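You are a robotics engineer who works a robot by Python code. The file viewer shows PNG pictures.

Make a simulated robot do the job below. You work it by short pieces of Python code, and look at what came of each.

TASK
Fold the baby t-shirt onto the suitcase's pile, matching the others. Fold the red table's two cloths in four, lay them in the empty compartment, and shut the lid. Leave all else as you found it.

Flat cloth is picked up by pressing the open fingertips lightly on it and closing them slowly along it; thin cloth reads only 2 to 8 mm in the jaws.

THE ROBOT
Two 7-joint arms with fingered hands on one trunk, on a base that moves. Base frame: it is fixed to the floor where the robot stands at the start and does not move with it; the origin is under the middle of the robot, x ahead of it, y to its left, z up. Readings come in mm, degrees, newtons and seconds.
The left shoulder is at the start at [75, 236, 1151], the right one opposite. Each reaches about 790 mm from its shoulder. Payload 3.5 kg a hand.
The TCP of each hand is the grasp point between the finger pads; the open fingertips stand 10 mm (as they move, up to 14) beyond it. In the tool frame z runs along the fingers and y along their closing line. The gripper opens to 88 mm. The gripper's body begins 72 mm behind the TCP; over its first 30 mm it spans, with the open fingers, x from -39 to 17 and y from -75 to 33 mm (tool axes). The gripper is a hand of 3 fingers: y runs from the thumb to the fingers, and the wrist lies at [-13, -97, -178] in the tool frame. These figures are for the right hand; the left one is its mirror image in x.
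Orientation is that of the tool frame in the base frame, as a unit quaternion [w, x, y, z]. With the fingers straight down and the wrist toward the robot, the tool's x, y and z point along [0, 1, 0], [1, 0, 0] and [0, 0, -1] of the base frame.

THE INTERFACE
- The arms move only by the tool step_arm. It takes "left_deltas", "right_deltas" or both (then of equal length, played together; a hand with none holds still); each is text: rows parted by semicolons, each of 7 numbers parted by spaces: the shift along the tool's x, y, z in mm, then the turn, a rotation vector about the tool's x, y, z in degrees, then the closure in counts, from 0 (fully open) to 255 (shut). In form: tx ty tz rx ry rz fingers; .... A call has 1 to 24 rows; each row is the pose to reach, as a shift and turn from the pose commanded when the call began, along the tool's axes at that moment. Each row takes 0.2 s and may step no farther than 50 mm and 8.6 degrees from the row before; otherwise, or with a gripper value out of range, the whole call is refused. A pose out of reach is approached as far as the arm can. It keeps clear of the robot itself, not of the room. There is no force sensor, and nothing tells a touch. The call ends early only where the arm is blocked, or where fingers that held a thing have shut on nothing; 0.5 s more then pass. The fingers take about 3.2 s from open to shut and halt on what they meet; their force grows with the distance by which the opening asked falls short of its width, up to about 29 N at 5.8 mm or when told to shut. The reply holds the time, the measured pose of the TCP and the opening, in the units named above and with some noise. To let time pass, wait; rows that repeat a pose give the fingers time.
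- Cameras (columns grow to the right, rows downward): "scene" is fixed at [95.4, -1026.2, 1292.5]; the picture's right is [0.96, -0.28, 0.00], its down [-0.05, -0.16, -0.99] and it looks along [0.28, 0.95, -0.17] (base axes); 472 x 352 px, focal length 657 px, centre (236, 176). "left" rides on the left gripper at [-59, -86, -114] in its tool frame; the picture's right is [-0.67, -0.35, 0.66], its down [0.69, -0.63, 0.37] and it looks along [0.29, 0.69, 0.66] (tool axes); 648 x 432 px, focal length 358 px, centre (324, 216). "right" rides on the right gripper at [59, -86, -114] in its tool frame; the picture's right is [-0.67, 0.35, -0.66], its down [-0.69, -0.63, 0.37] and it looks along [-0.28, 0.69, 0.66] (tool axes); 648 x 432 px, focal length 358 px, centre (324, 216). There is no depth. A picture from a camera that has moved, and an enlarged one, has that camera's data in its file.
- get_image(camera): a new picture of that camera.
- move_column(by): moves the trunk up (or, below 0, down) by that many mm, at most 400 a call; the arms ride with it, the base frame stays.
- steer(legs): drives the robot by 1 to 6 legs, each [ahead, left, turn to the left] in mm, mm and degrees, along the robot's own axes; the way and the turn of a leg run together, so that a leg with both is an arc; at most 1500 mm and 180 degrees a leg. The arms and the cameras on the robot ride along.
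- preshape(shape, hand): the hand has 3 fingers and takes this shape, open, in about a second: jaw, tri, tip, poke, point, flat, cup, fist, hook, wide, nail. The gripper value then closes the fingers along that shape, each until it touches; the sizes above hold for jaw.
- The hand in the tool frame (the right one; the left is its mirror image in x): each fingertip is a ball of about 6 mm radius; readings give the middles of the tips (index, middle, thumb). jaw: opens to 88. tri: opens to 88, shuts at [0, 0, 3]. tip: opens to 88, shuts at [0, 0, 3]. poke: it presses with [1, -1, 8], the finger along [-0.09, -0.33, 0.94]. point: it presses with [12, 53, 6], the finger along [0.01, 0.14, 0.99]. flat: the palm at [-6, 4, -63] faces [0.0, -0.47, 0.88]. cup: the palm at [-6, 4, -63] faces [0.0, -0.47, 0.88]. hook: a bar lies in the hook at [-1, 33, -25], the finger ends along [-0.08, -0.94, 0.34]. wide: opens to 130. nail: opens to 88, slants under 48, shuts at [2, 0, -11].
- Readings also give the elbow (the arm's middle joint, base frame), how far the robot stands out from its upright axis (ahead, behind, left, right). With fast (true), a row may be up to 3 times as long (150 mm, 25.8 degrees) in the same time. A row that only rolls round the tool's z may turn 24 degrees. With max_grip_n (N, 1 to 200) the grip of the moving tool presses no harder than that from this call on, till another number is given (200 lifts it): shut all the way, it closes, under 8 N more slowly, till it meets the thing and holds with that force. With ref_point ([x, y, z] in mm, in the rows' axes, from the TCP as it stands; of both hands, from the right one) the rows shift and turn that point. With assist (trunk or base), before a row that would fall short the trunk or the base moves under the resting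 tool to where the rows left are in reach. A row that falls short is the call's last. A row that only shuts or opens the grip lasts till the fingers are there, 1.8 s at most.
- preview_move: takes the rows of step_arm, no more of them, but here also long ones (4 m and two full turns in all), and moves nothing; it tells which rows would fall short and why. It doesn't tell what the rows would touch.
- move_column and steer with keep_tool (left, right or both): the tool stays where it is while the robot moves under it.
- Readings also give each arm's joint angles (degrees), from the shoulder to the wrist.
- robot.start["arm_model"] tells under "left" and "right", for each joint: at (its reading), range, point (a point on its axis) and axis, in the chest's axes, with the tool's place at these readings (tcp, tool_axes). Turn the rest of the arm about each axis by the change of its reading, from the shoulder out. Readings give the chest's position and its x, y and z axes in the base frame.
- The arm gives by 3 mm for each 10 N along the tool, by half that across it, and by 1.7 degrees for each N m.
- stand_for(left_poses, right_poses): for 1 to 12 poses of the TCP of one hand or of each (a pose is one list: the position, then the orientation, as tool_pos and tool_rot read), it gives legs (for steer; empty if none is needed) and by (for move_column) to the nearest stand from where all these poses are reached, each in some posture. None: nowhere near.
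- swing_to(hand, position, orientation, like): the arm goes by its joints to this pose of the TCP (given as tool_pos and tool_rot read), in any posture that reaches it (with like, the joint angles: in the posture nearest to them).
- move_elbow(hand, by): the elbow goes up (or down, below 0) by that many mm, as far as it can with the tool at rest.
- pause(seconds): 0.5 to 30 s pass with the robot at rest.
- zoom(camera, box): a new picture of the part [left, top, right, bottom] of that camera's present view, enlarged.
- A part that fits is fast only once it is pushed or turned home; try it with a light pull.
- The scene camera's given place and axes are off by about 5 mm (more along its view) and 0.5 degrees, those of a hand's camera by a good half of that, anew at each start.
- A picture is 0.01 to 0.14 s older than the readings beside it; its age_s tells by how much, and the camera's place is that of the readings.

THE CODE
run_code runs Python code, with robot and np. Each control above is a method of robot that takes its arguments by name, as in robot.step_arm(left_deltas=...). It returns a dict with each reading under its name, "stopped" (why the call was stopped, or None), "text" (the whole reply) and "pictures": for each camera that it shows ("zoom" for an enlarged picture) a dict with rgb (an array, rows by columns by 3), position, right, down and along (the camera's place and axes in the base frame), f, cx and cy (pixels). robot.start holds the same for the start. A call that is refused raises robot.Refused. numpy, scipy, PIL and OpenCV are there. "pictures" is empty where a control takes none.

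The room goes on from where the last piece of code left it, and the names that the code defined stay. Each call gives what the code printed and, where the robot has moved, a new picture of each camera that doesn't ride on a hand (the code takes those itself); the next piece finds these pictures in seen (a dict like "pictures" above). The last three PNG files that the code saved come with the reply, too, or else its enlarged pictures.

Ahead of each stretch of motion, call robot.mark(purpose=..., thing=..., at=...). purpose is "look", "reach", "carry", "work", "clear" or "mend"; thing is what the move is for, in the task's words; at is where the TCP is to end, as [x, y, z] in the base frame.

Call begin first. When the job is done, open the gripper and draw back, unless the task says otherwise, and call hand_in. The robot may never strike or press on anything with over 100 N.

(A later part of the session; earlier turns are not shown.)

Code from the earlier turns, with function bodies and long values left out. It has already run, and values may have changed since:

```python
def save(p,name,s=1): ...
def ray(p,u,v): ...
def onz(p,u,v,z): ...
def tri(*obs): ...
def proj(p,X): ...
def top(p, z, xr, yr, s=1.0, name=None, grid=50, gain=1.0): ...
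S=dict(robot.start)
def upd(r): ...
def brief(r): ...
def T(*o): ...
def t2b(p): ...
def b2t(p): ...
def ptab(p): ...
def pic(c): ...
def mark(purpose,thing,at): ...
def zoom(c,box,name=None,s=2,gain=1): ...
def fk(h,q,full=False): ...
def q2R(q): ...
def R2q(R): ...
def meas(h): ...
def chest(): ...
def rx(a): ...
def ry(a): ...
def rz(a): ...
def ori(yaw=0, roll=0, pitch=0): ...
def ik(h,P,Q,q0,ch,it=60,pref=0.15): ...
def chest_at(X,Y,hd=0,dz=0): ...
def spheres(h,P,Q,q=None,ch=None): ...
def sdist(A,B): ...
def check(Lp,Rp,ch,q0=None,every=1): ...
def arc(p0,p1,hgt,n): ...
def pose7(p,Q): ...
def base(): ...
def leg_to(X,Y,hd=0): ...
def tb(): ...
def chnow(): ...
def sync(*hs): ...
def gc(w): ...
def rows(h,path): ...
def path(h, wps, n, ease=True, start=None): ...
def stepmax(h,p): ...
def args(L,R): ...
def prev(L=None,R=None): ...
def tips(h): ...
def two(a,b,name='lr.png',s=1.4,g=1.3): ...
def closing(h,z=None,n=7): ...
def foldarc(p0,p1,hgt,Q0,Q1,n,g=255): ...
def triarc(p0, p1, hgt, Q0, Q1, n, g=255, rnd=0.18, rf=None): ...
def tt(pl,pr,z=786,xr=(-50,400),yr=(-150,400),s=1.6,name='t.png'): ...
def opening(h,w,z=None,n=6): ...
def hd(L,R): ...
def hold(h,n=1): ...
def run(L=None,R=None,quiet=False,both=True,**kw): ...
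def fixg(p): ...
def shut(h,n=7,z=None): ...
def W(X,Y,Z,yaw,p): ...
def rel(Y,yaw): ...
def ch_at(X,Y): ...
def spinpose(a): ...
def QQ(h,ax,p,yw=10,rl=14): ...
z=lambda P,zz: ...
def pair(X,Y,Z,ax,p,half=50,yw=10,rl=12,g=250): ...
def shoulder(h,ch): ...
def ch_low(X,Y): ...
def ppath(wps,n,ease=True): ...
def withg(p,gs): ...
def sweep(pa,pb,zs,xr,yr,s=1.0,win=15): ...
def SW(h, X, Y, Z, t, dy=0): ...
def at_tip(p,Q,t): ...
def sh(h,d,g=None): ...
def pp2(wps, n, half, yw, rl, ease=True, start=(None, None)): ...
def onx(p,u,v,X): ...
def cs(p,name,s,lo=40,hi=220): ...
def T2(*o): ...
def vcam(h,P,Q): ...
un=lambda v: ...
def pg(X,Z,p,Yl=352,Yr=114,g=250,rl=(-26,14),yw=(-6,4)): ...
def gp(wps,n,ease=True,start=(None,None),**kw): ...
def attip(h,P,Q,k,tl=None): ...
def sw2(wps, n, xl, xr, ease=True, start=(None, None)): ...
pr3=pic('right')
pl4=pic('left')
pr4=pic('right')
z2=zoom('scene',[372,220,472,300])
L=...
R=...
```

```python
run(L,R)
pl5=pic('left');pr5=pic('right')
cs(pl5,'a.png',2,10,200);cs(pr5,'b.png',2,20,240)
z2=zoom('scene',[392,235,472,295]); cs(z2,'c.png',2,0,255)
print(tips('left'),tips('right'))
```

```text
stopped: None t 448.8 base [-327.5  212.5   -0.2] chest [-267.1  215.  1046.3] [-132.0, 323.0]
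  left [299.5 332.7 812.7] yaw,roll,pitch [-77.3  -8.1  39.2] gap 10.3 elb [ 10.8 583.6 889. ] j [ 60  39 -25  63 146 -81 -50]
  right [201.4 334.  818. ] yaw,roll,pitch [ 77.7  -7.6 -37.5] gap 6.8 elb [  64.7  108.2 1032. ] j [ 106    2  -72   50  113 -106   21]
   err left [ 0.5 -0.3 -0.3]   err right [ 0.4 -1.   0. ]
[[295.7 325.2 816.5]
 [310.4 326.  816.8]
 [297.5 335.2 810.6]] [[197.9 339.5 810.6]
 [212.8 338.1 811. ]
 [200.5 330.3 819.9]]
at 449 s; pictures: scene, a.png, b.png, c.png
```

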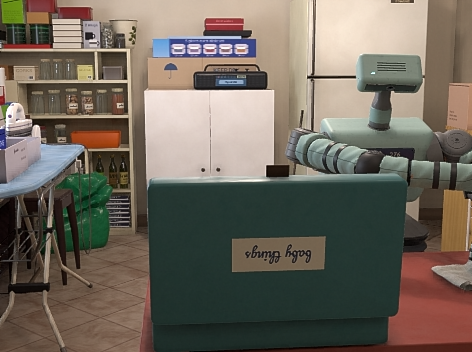

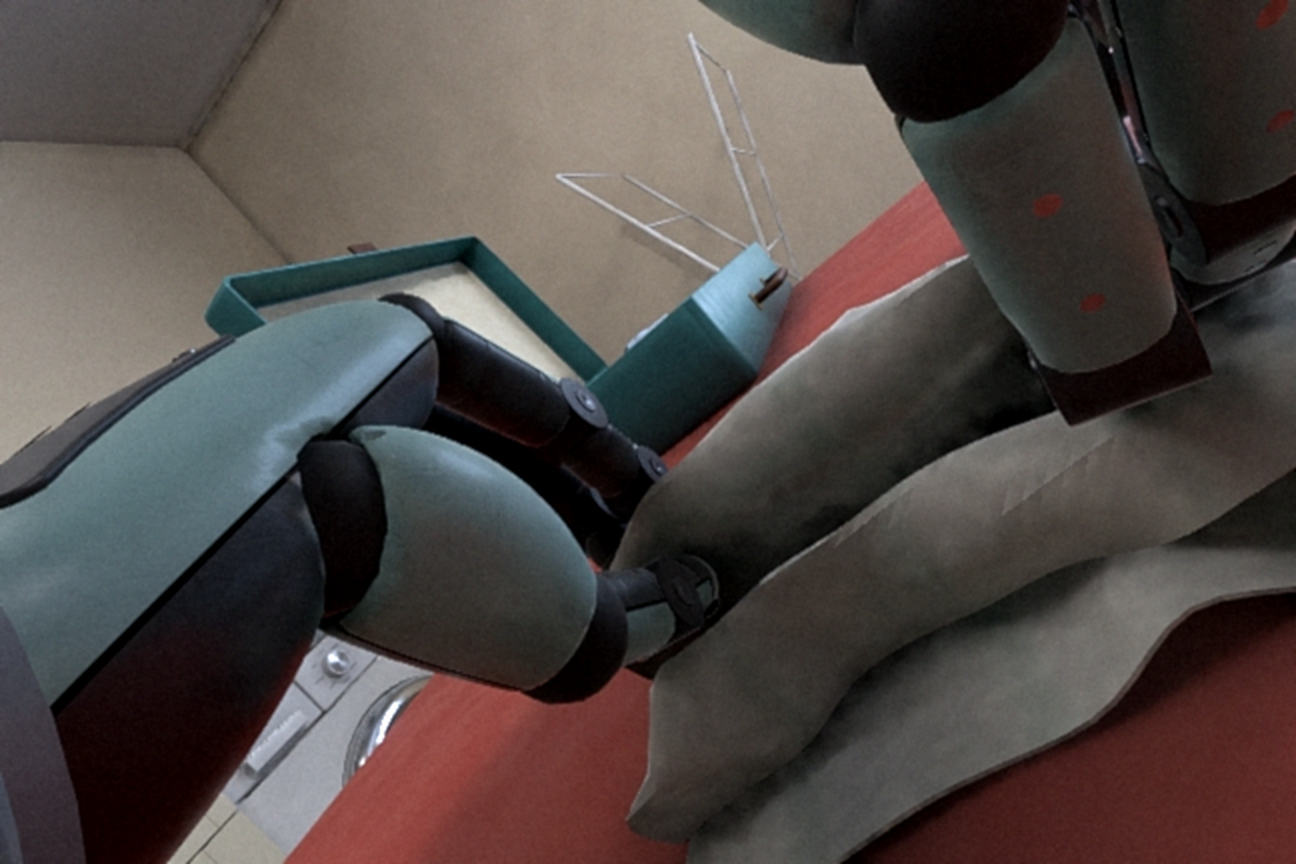

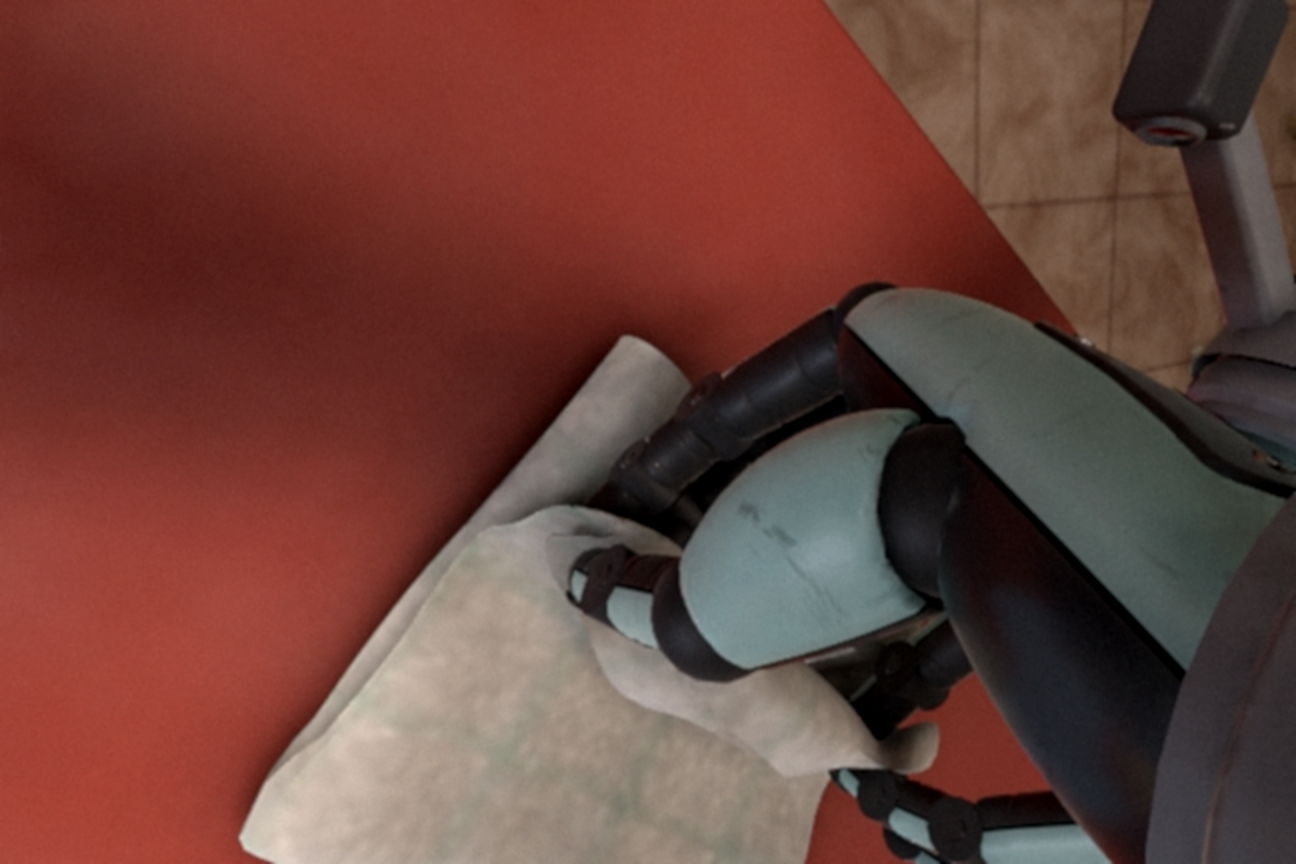

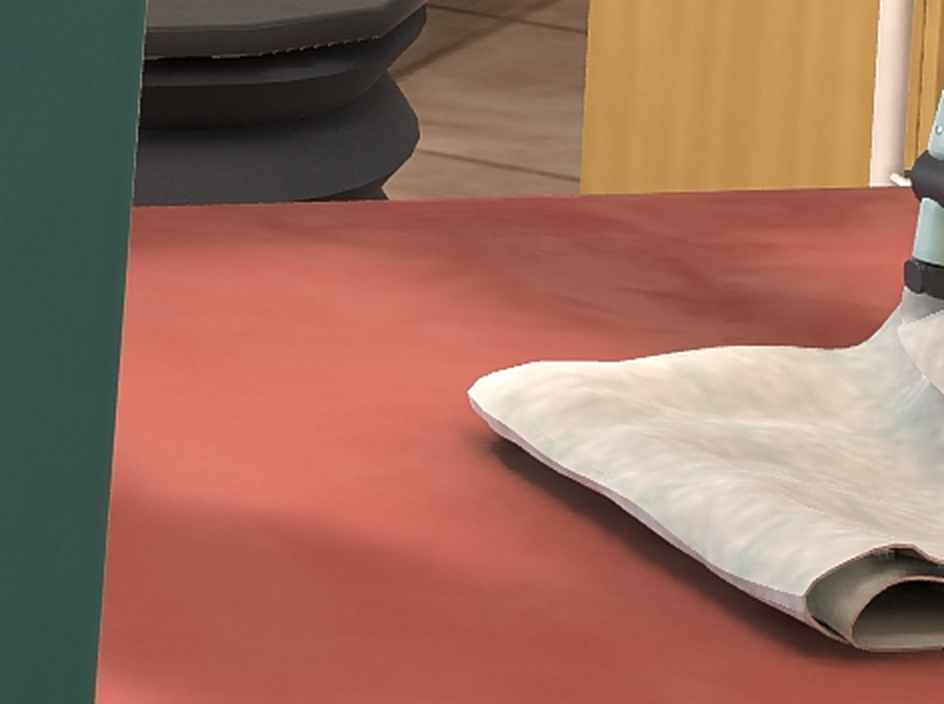

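```python
T((pr5,628,335),(pr4,612,274))
T((pr5,240,838),(z2,468,392))
for uv,zz in [((628,335),795),((690,385),797),((560,415),788),((460,535),788),((360,655),788),((240,838),793),((480,535),803),((400,640),803),((805,860),797),((830,780),800)]:
    print(uv,onz(pr5,uv[0]/2,uv[1]/2,zz))
for uv,zz in [((850,860),782),((1095,720),782),((1200,602),782),((630,820),792),((690,840),786),((850,690),792)]: print('L',uv,onz(pl5,uv[0]/2,uv[1]/2,zz))
d_=np.array([6.1,2.6])*944/80
for uv,X in [((805,605),318),((853,635),315),((468,392),170)]:
    o,dd=ray(z2,(uv[0]-d_[0])/2,(uv[1]-d_[1])/2); print(uv,o+dd*(X-o[0])/dd[0])
```

```text
[179.4 375.6 800.1] [2.0, 2.0]
[181.6 243.3 788.3] [9.2, 9.2]
(628, 335) [179.  376.5 795. ]
(690, 385) [198.5 376.7 797. ]
(560, 415) [179.5 352.3 788. ]
(460, 535) [177.4 315.7 788. ]
(360, 655) [175.4 281.  788. ]
(240, 838) [177.  236.8 793. ]
(480, 535) [176.5 320.7 803. ]
(400, 640) [176.2 293.3 803. ]
(805, 860) [320.6 289.7 797. ]
(830, 780) [307.4 314.2 800. ]
L (850, 860) [278.6 386.4 782. ]
L (1095, 720) [242.5 380.5 782. ]
L (1200, 602) [225.  369.3 782. ]
L (630, 820) [316.6 372.2 792. ]
L (690, 840) [307.1 375.1 786. ]
L (850, 690) [270.8 367.6 792. ]
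(805, 605) [318.  251.4 789.1]
(853, 635) [315.  263.  781.4]
(468, 392) [170.  240.7 786.8]
at 449 s; pictures: none, as the robot has not moved
```

```python
mark('clear','grey cloth',(299,346,816))
L=path('left',[(*SW('left',299,336,814,-34,10),gc(18),1),(*SW('left',299,346,816,-22,10),gc(32),1.4)],7,ease=False)
R=path('right',[(*SW('right',201,338,819,-32,-10),gc(18),1),(*SW('right',201,348,821,-20,-10),gc(32),1.4)],7,ease=False)
run(L,R)
pl5=pic('left');pr5=pic('right')
cs(pl5,'a.png',2,10,200);cs(pr5,'b.png',2,20,240)
print(tips('left'),tips('right'))
```

```text
stopped: None t 450.7 base [-327.5  212.5   -0.2] chest [-266.9  214.6 1046.3] [-132.0, 323.0]
  left [299.1 345.7 816. ] yaw,roll,pitch [-79.3  -4.1  21.9] gap 32.3 elb [ 21.8 601.  925. ] j [ 65  46 -34  70 134 -80 -38]
  right [200.9 346.9 821.2] yaw,roll,pitch [ 79.6  -3.6 -19.7] gap 31.5 elb [  82.1   49.4 1012. ] j [ 99  12 -66  66 104 -91  19]
   err left [ 0.1 -0.3  0. ]   err right [-0.1 -1.1  0.2]
[[298.4 324.6 821.7]
 [312.5 325.5 821. ]
 [296.5 365.  805.9]] [[200.4 367.7 810.6]
 [215.3 364.9 812.5]
 [197.  324.  827.1]]
at 451 s; pictures: scene, a.png, b.png
```

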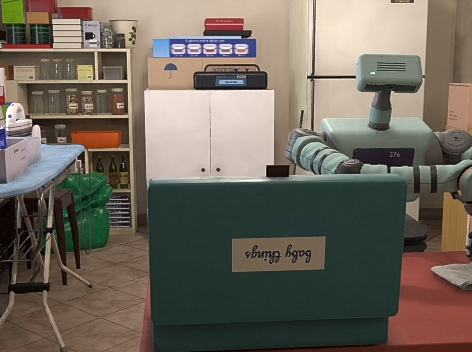

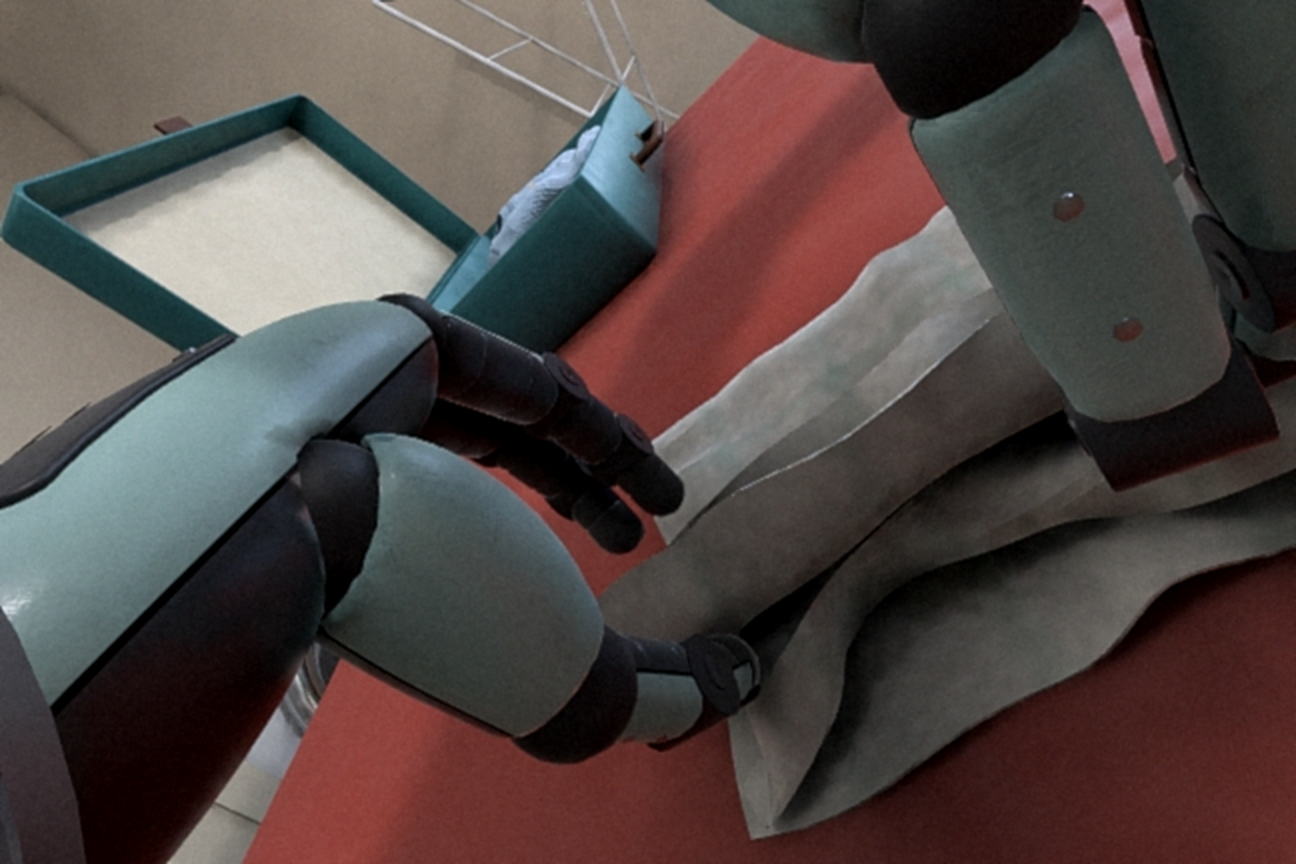

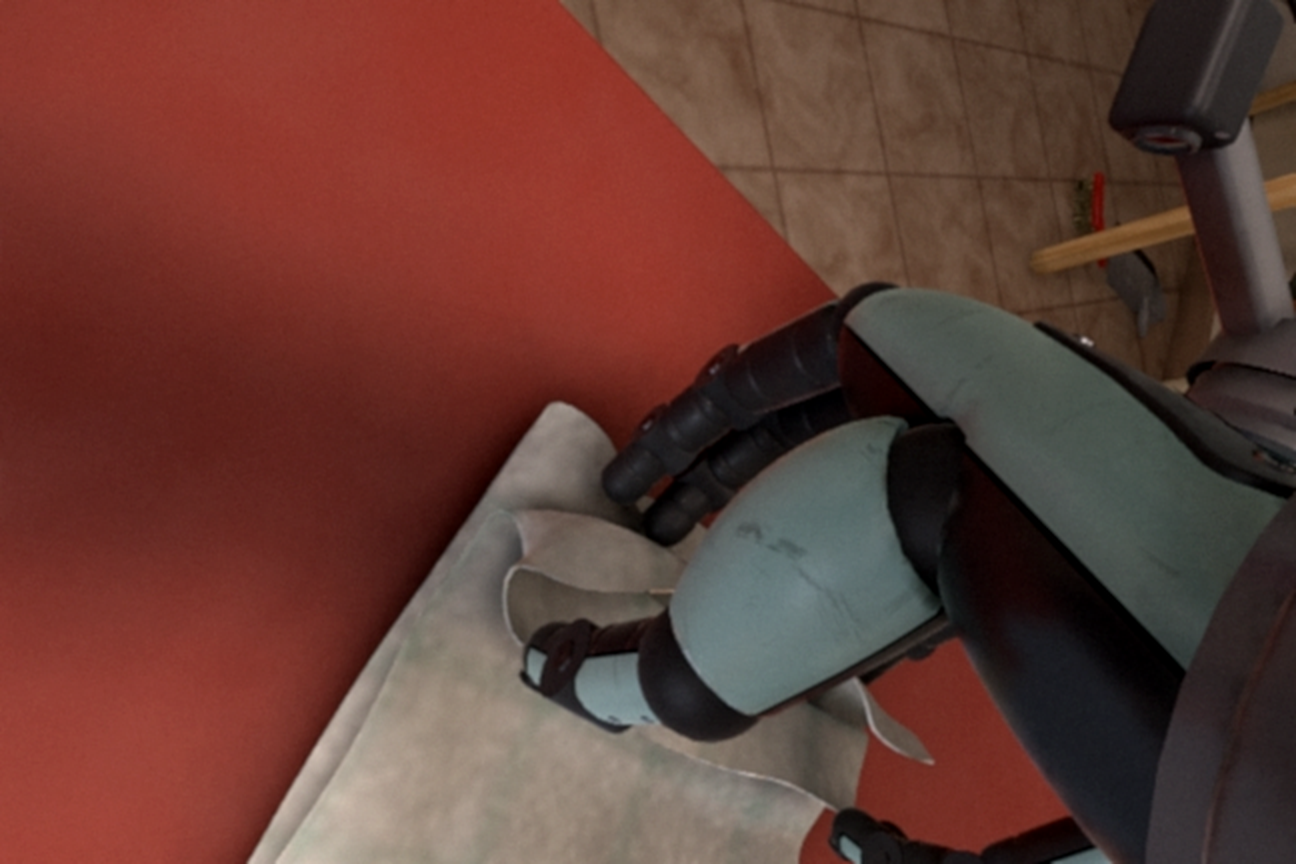

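```python
z1=zoom('left',[270,120,600,340]); cs(z1,'a.png',2,10,190)
z2=zoom('right',[200,222,515,432]); cs(z2,'b.png',2,20,220)
```

```text
at 455 s; pictures: a.png, b.png
```

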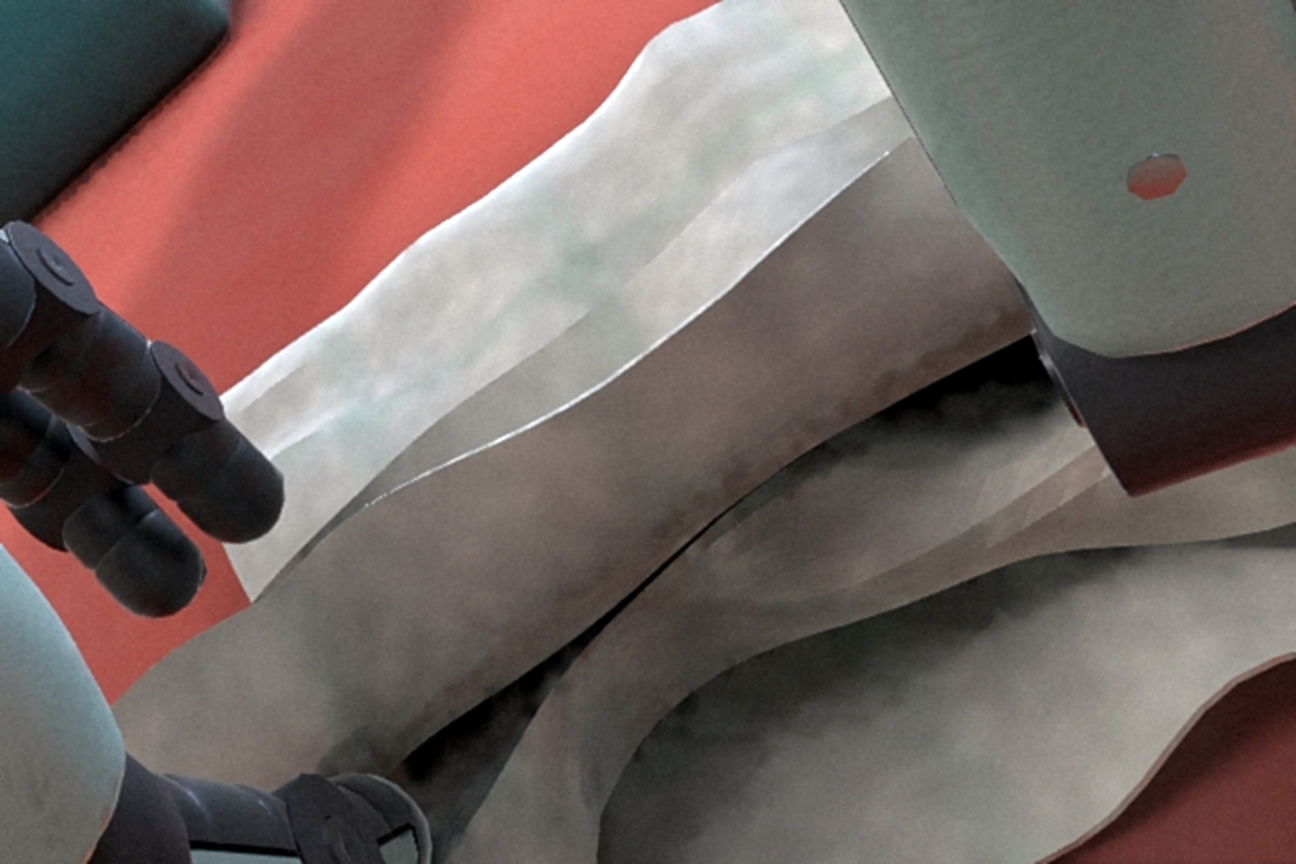

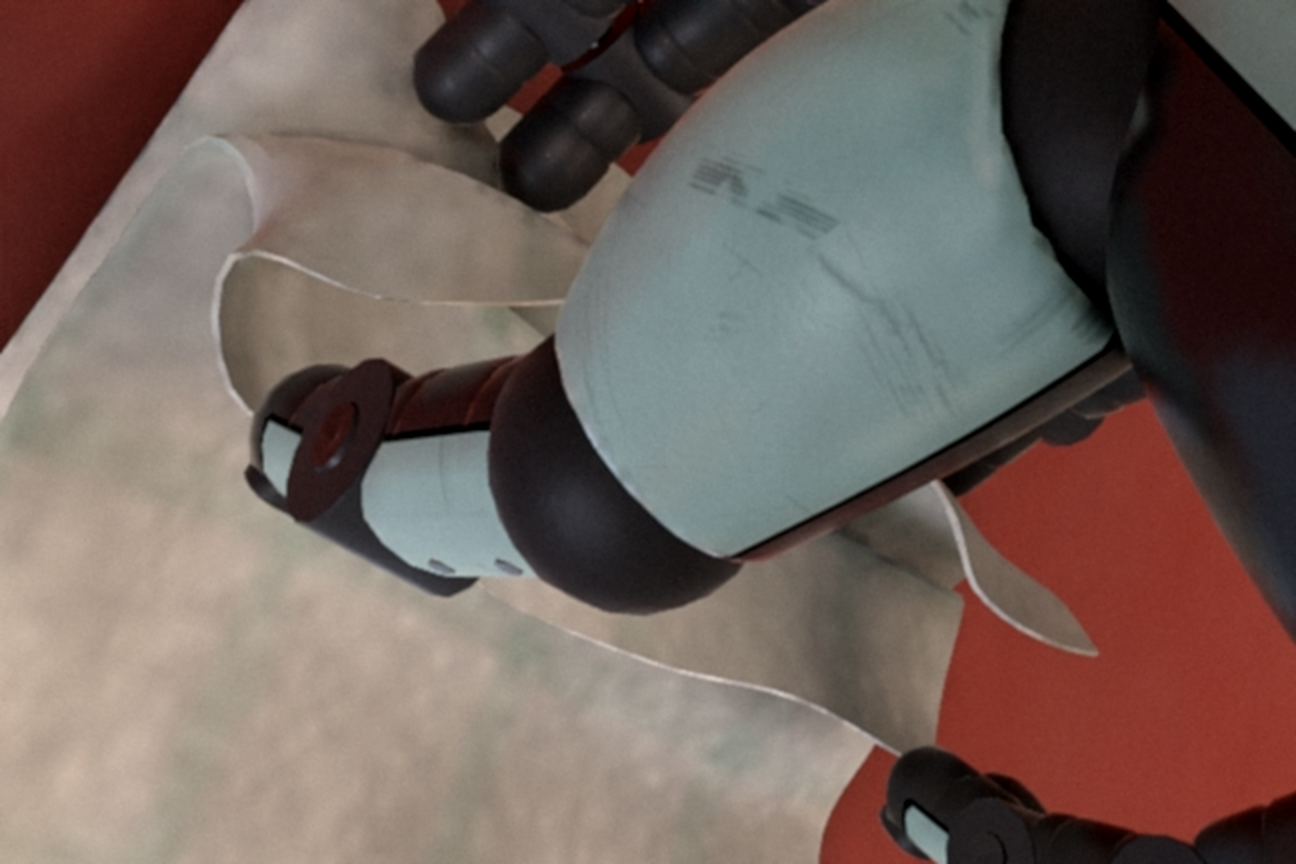

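```python
def curve(pts,n=40):
    pts=np.array(pts,float);t=np.r_[0,np.cumsum(np.linalg.norm(np.diff(pts,axis=0),axis=1))];u=np.linspace(0,t[-1],n)
    return np.c_[np.interp(u,t,pts[:,0]),np.interp(u,t,pts[:,1])]
def match(pa,ca,pb,cb):
    cb=curve(cb,120)
    for a_ in ca:
        best=min(((tri((pa,a_[0]/2,a_[1]/2),(pb,b_[0]/2,b_[1]/2)),b_) for b_ in cb),key=lambda x:x[0][1][0])
        print(a_,best[0],best[1])
match(z2,[(480,585),(570,632),(680,672),(790,695),(850,725)],z1,[(250,605),(300,565),(430,425),(600,305),(750,160),(890,97)])
T((z2,1097,654),(z1,112,707))
for t_ in tips('left'): print(2*proj(z1,t_),2*proj(z2,t_))
print(2*proj(z2,tips('right')[2]))
```

```text
(480, 585) (array([226.4, 319.5, 813.3]), [0.1, 0.1]) [801.5 136.8]
(570, 632) (array([239.8, 319.8, 813.4]), [0.0, 0.0]) [690.8 217.2]
(680, 672) (array([257.9, 321.9, 812.3]), [0.0, 0.0]) [561.6 332.1]
(790, 695) (array([273.3, 325.7, 814.6]), [0.0, 0.0]) [442.6 416.1]
(850, 725) (array([287.5, 326.4, 812.1]), [0.0, 0.0]) [360.3 500.1]
[314.7 349.3 823. ] [0.1, 0.1]
[236.3 492.9] [956.9 797.7]
[156.1 561.8] [1020.1  826.9]
[353.  830.4] [953.4 460.9]
[349.7 448.8]
at 455 s; pictures: none, as the robot has not moved
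```

```python
mark('work','grey cloth',(294,410,822))
gl=gc(46)
L=path('left',[(*SW('left',296,340,820,-8,10),gl,1.2),(*SW('left',294,339,812.5,3,10),gl,1),(*SW('left',294,370,812.5,4,10),gl,1.3),(*SW('left',294,400,813,4,10),gl,1.3),(*SW('left',293,412,826,4,10),gl,0.9)],18,ease=False)
R=path('right',[(*SW('right',202,338,825,-7,-10),gl,1.2),(*SW('right',203,336,817,3,-10),gl,1),(*SW('right',204,367,818,4,-10),gl,1.3),(*SW('right',204,398,819,4,-10),gl,1.3),(*SW('right',203,410,832,4,-10),gl,0.9)],18,ease=False)
print(stepmax('left',L),stepmax('right',R),hd(L,R))
run(L[:7],R[:7])
print(tips('left'),tips('right'))
z1=zoom('left',[270,150,600,370]); cs(z1,'a.png',2,10,190)
z2=zoom('right',[200,222,515,432]); cs(z2,'b.png',2,20,220)
```

```text
(np.float64(9.91927281751714), np.float64(3.6944444444444504)) (np.float64(9.919052207820076), np.float64(3.430555555555555)) 31
stopped: None t 457.6 base [-327.5  212.5   -0.2] chest [-266.9  214.2 1046.3] [-132.0, 323.0]
  left [294.3 338.3 812.7] yaw,roll,pitch [-80.1   0.5  -2.7] gap 44.5 elb [ 47.9 586.6 971. ] j [ 77  47 -48  76 118 -84 -19]
  right [202.7 335.7 816.3] yaw,roll,pitch [80.2  0.7  2.7] gap 45.6 elb [ 77.1 -30.  953. ] j [ 84  22 -57  83  95 -72  10]
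   err left [ 0.3 -0.7  0.2]   err right [-0.3 -0.3 -0.7]
[[294.  309.3 809. ]
 [308.1 312.1 808. ]
 [289.2 367.3 812.6]] [[202.5 364.8 814.1]
 [217.4 363.5 813.8]
 [197.7 306.  813.7]]
at 458 s; pictures: scene, a.png, b.png
```

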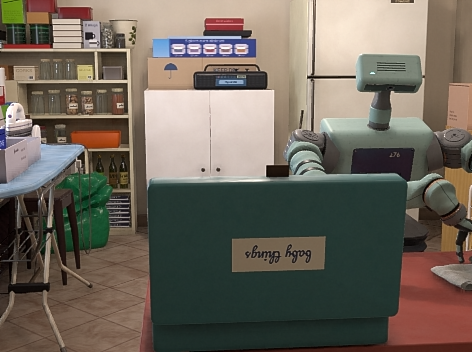

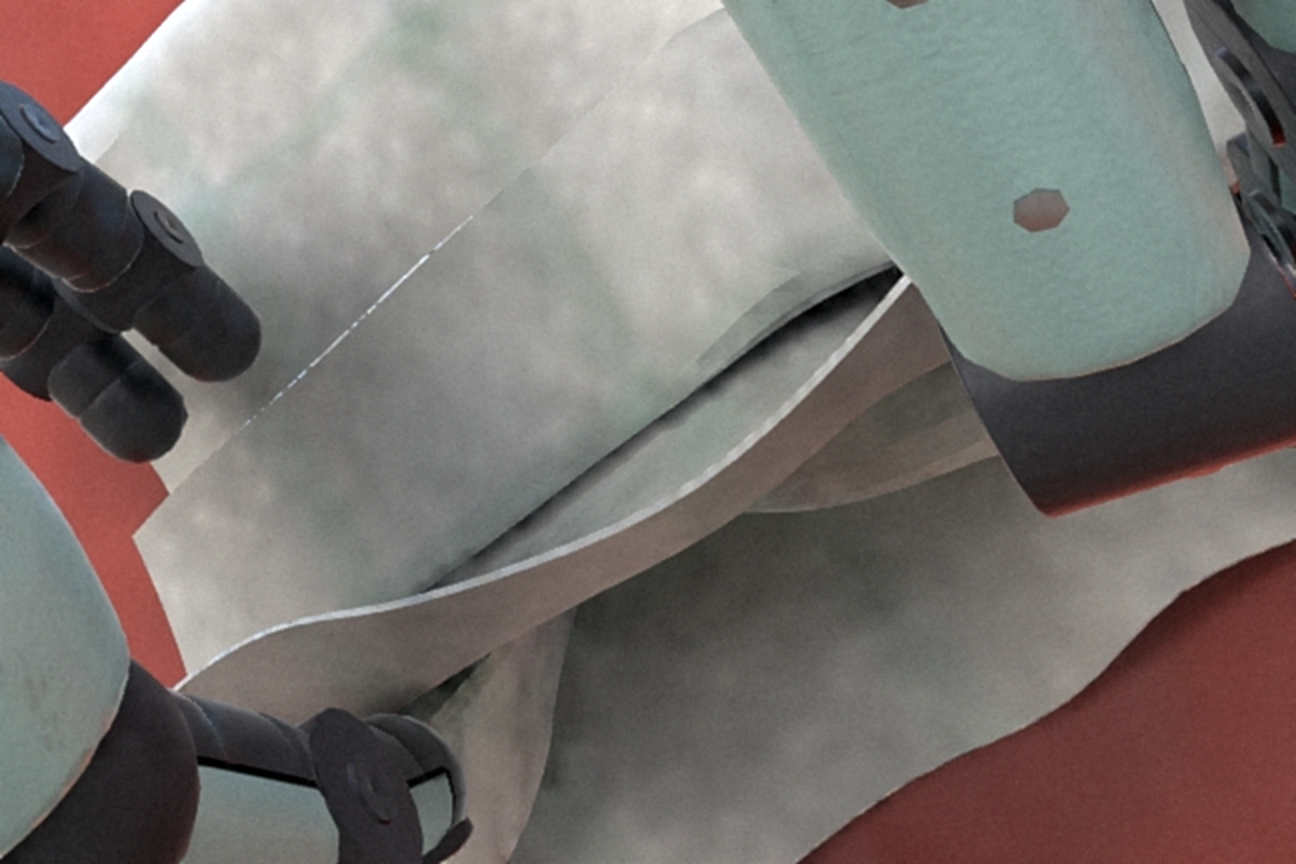

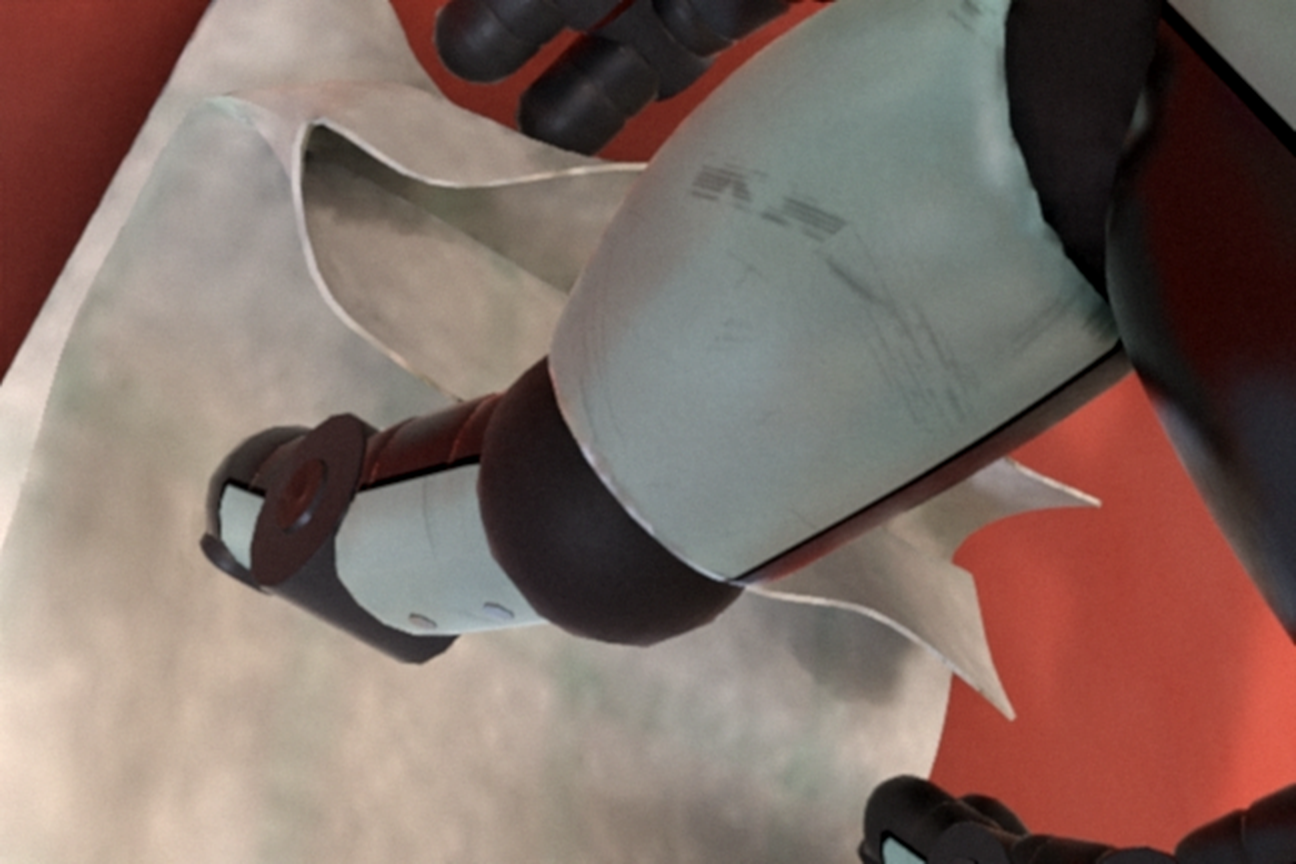

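```python
T((z2,1013,718),(z1,135,538))
run(L[7:],R[7:])
pl5=pic('left');pr5=pic('right')
cs(pl5,'a.png',2,10,200);cs(pr5,'b.png',2,20,240)
print(tips('left'),tips('right'))
```

```text
[313.8 328.1 808.6] [1.4, 1.4]
stopped: None t 460.3 base [-327.5  212.5   -0.2] chest [-267.1  214.9 1046.3] [-132.0, 323.0]
  left [292.5 411.2 826.2] yaw,roll,pitch [-80.1   0.8  -3.9] gap 44.5 elb [ 28.6 623.7 982. ] j [ 74  55 -45  76 125 -90 -23]
  right [202.  410.1 831.6] yaw,roll,pitch [80.2  0.8  3.5] gap 45.6 elb [ 75.6  41.1 970. ] j [ 90  10 -57  69  94 -70   9]
   err left [-0.5 -0.8  0.2]   err right [-1.   0.1 -0.4]
[[292.1 382.4 821.9]
 [306.2 385.2 820.9]
 [287.4 440.3 826.7]] [[201.8 439.2 829.8]
 [216.7 438.  829.5]
 [197.  380.4 828.6]]
at 460 s; pictures: scene, a.png, b.png
```

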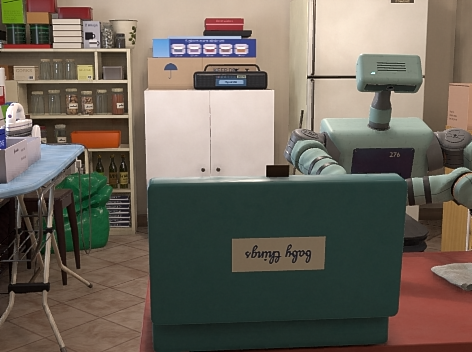

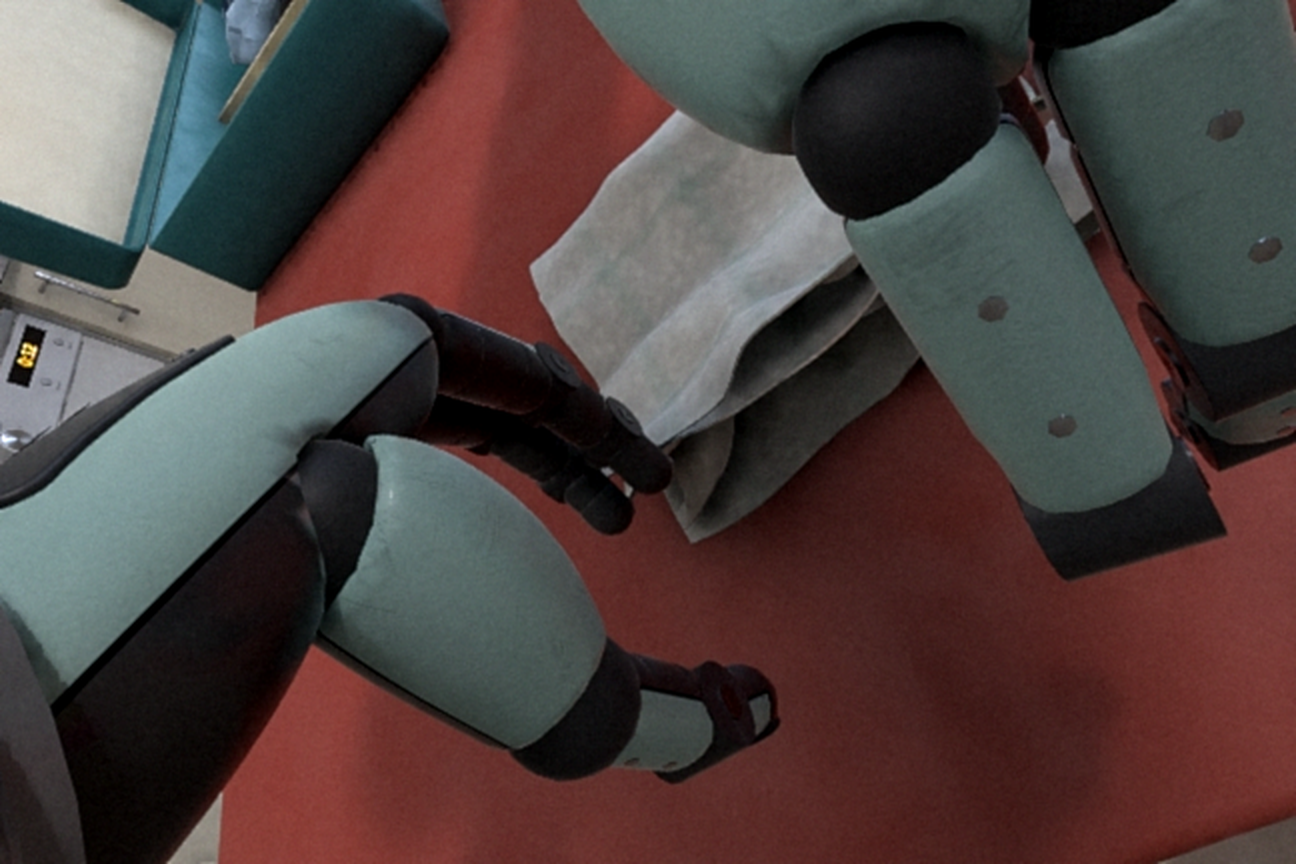

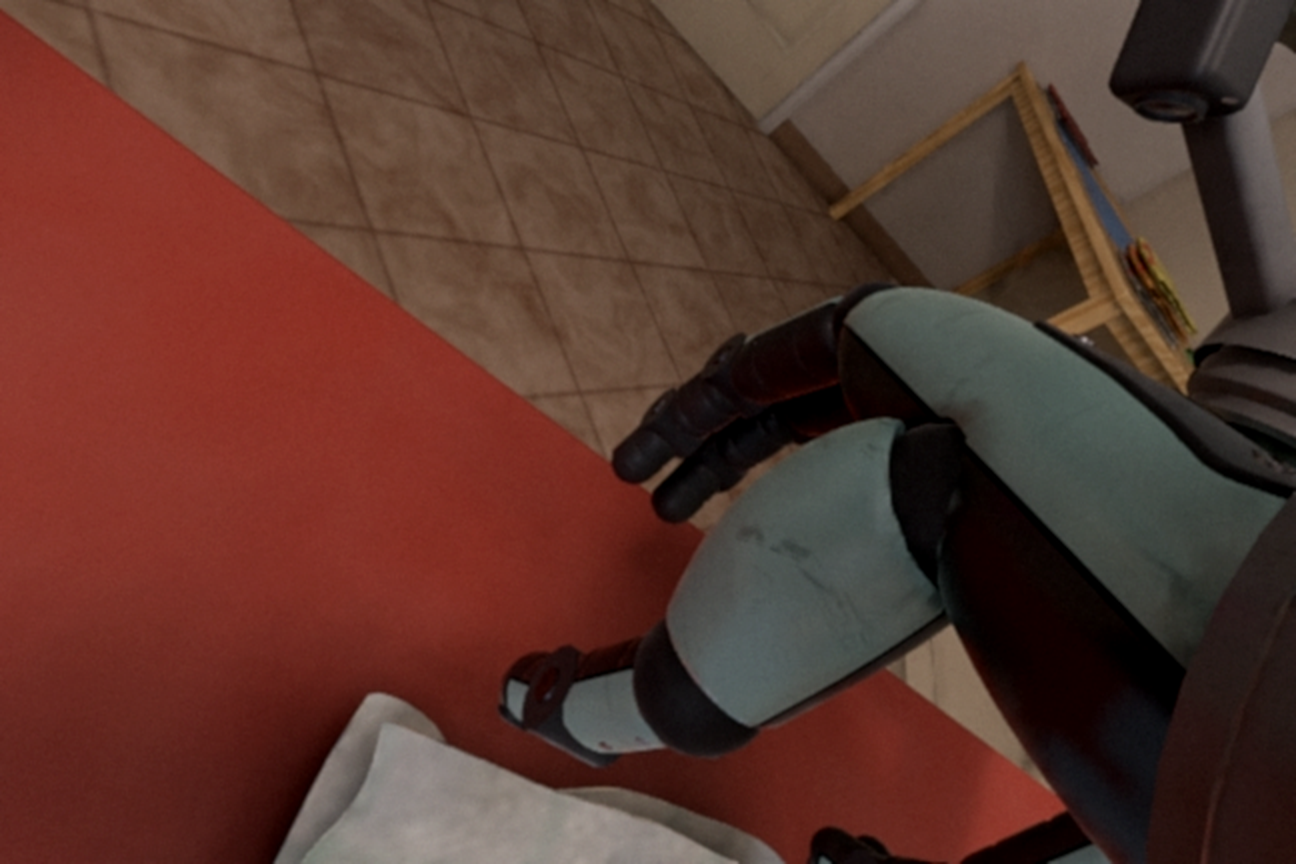

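```python
mark('reach','grey cloth',(200,360,870))
(PL,QL,_),(PR,QR,_)=pair(205,312,872,0,8,52,16,12)
L=path('left',[((275,412,858),ori(-58,-3,0),gc(46),1),(PL,QL,gc(46),2.2)],12)
R=path('right',[((195,368,862),ori(60,3,4),gc(46),1),(PR,QR,gc(46),2.2)],12)
print(stepmax('left',L),stepmax('right',R),hd(L,R),[round(sdist(spheres('left',*l[:2]),spheres('right',*r_[:2]))) for l,r_ in zip(L,R)])
```

```text
(np.float64(13.665675395694985), np.float64(6.874818023404057)) (np.float64(16.702357591294238), np.float64(6.924606560892051)) 28 [33, 34, 31, 28, 29, 33, 36, 42, 49, 55, 46, 39]
at 460 s; pictures: none, as the robot has not moved
```

```python
run(L,R)
pl6=pic('left');pr6=pic('right')
cs(pl6,'a.png',2,10,200);cs(pr6,'b.png',2,20,240)
tt(pl6,pr6,795,(130,380),(190,440),3)
```

```text
stopped: None t 463.2 base [-327.5  212.5   -0.2] chest [-267.5  214.1 1046.1] [-132.0, 323.0]
  left [204.5 362.8 871.8] yaw,roll,pitch [-16.2  -9.9   8. ] gap 44.5 elb [ -33.5  692.2 1012. ] j [ 67  73 -47 128  73 -72  82]
  right [204.4 259.4 871.8] yaw,roll,pitch [16.   9.9  7.6] gap 45.6 elb [ 74.6 -96.6 980. ] j [ 85  36 -60 113  68 -97 106]
   err left [-0.5 -1.2 -0.2]   err right [-0.6 -0.6 -0.2]
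at 463 s; pictures: scene, a.png, b.png, t.png
```

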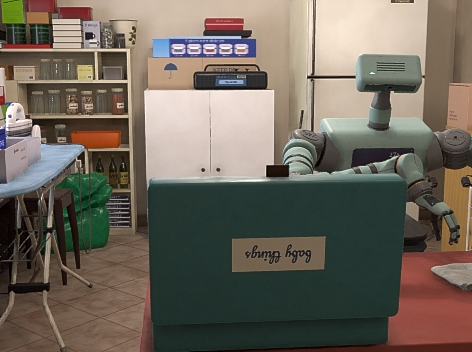

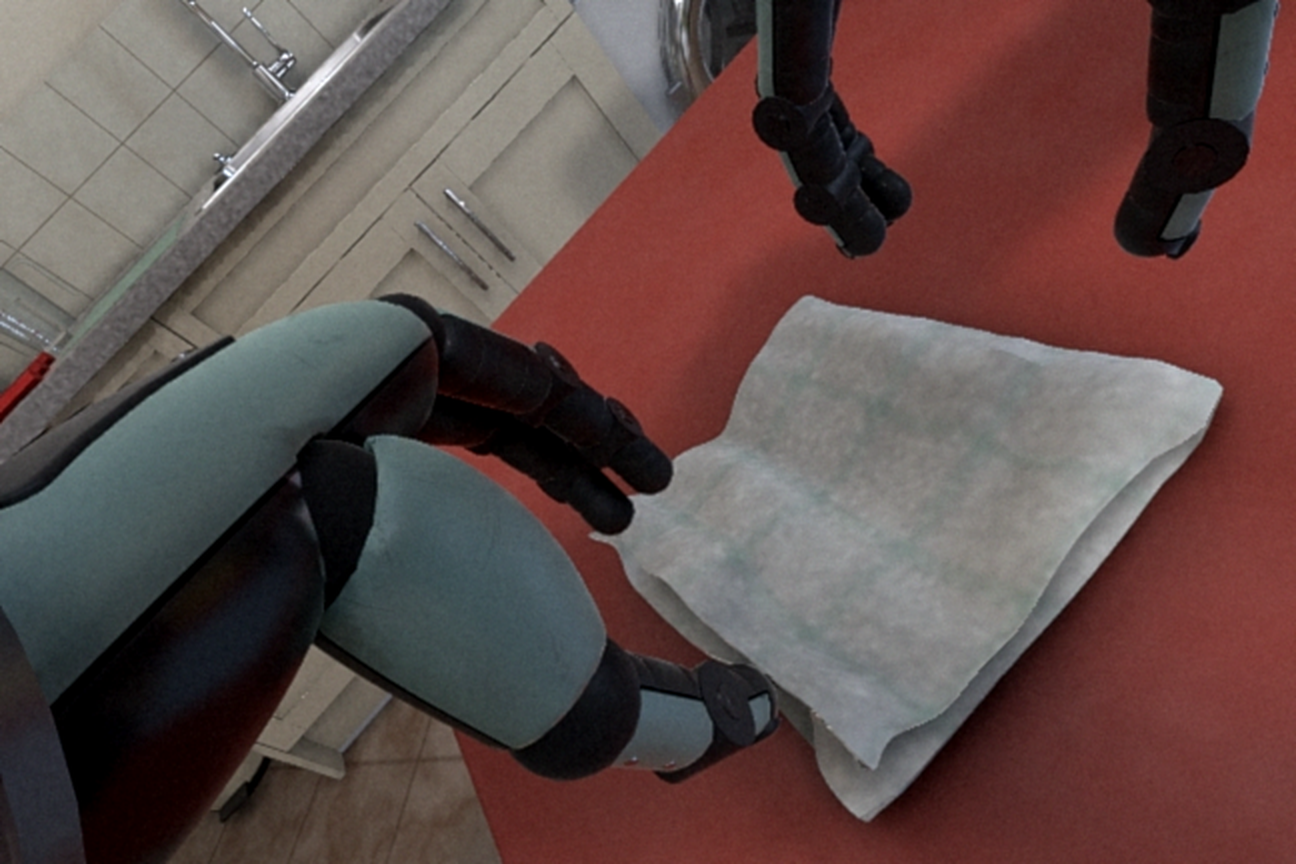

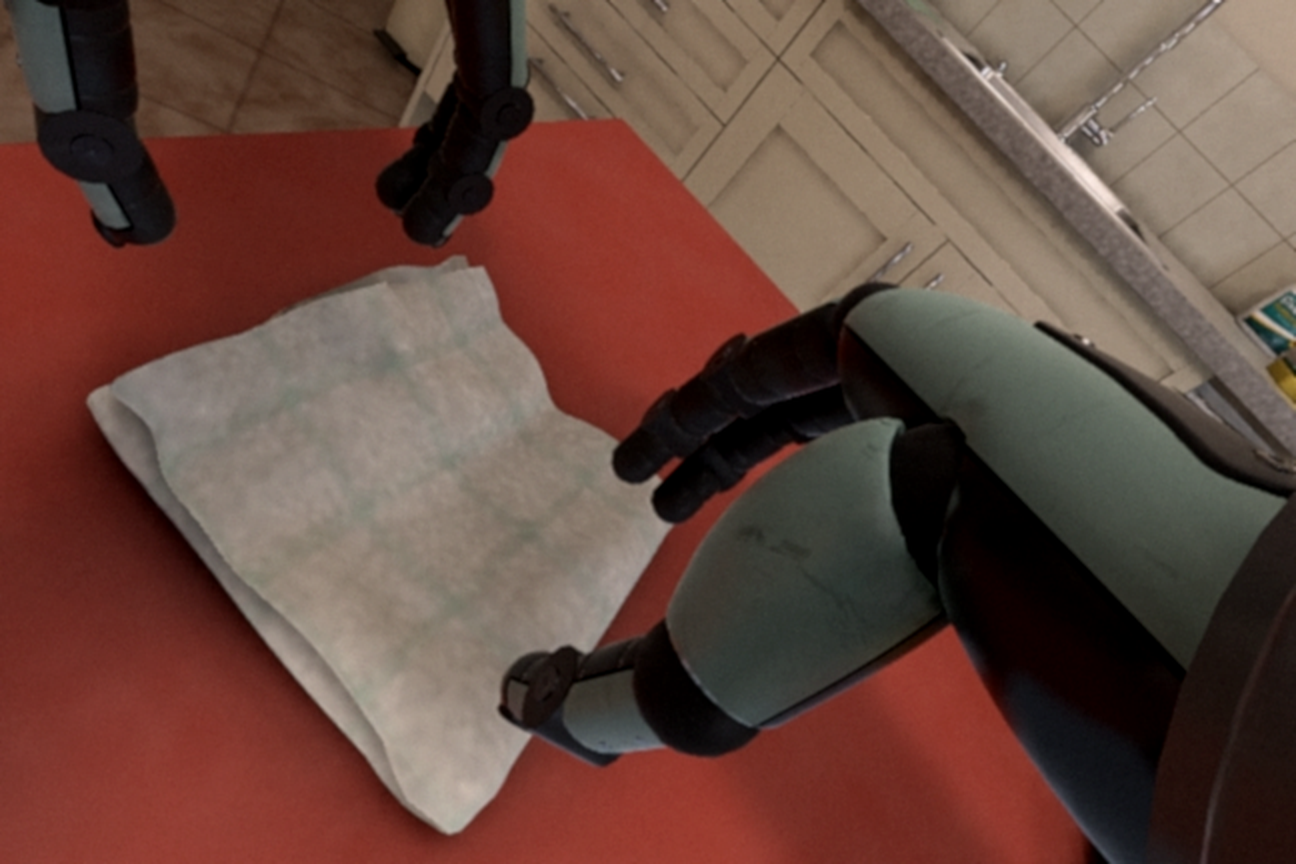

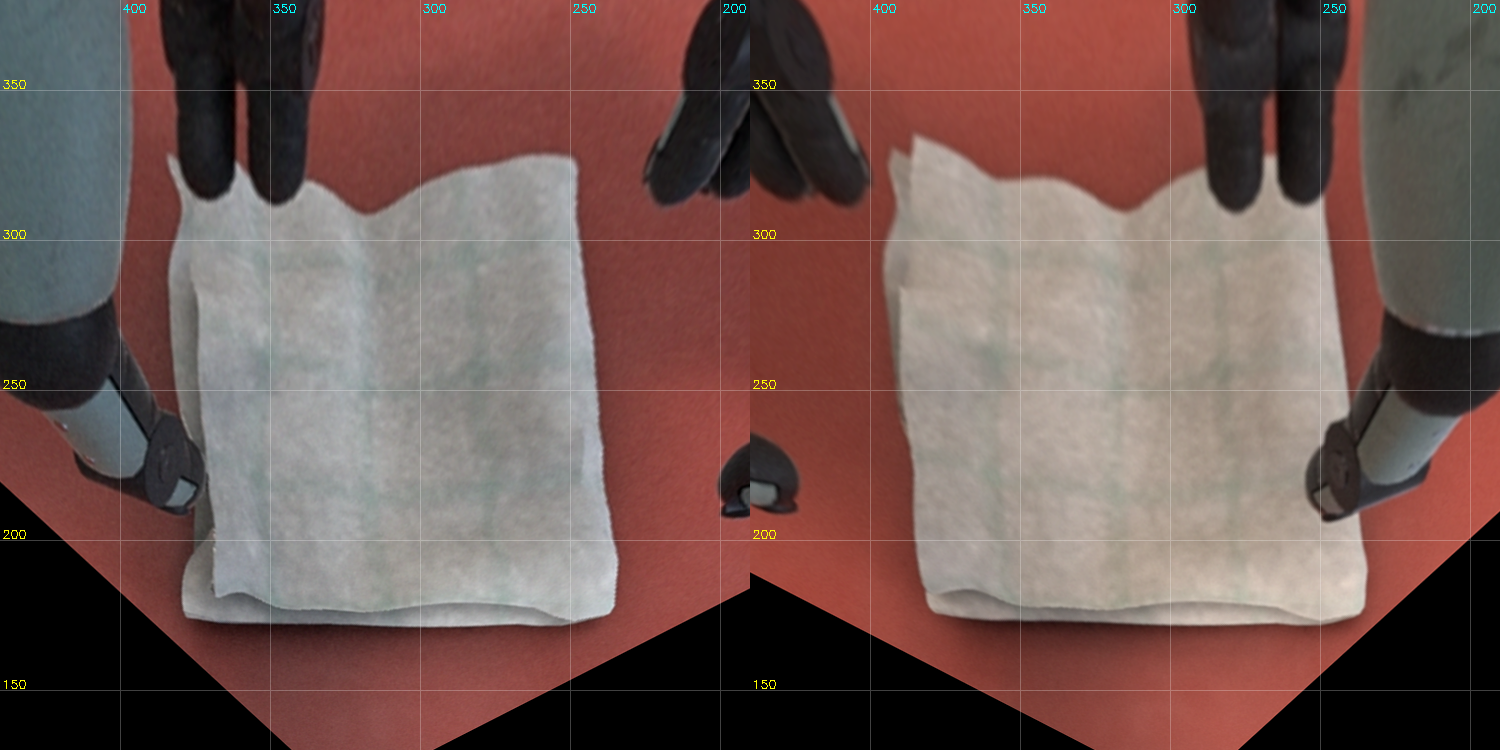

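```python
HF,YW,RL=46,11,11
PT=9
(PL,QL,_),(PR,QR,_)=pair(191,311,795,0,PT,HF,YW,RL)
print(hd([(PL,QL)],[(PR,QR)]))
PL=attip('left',(163.5,PL[1]+5,786.8),QL,2); PR=attip('right',(163.5,PR[1]-5,786.8),QR,2)
for h,P,Q in(('left',PL,QL),('right',PR,QR)): print(P,[P+Q@np.array(t_) for t_ in S[h+'_fingertips']])
mark('reach','grey cloth',PL)
L=path('left',[(PL+[-2,0,28],QL,None,1.4),(PL,QL,None,1)],7)
R=path('right',[(PR+[-2,0,28],QR,None,1.4),(PR,QR,None,1)],7)
print(hd(L,R))
check(L,R,chnow(),every=6)
```

```text
5
[191.9 356.7 792.8] [array([218.8, 345.7, 795.8]), array([221.7, 359.4, 792.3]), array([163.5, 362. , 786.8])]
[192.6 265.7 792.6] [array([219.6, 276.8, 794.3]), array([224. , 262.7, 792. ]), array([163.5, 260. , 786.8])]
4
0 l e0 q[ 66  72 -47 129  71 -74  84] mg15 el[-30 692 999] | r e0 q[ 85  36 -61 114  67 -97 108] mg30 el[ 79 -94 972] | d32
6 l e0 q[ 51  62 -43 129  55 -79  88] mg15 el[-45 678 923] | r e0 q[  69   27  -57  112   51 -103  107] mg32 el[ 44 -75 882] | d4
at 463 s; pictures: none, as the robot has not moved
```

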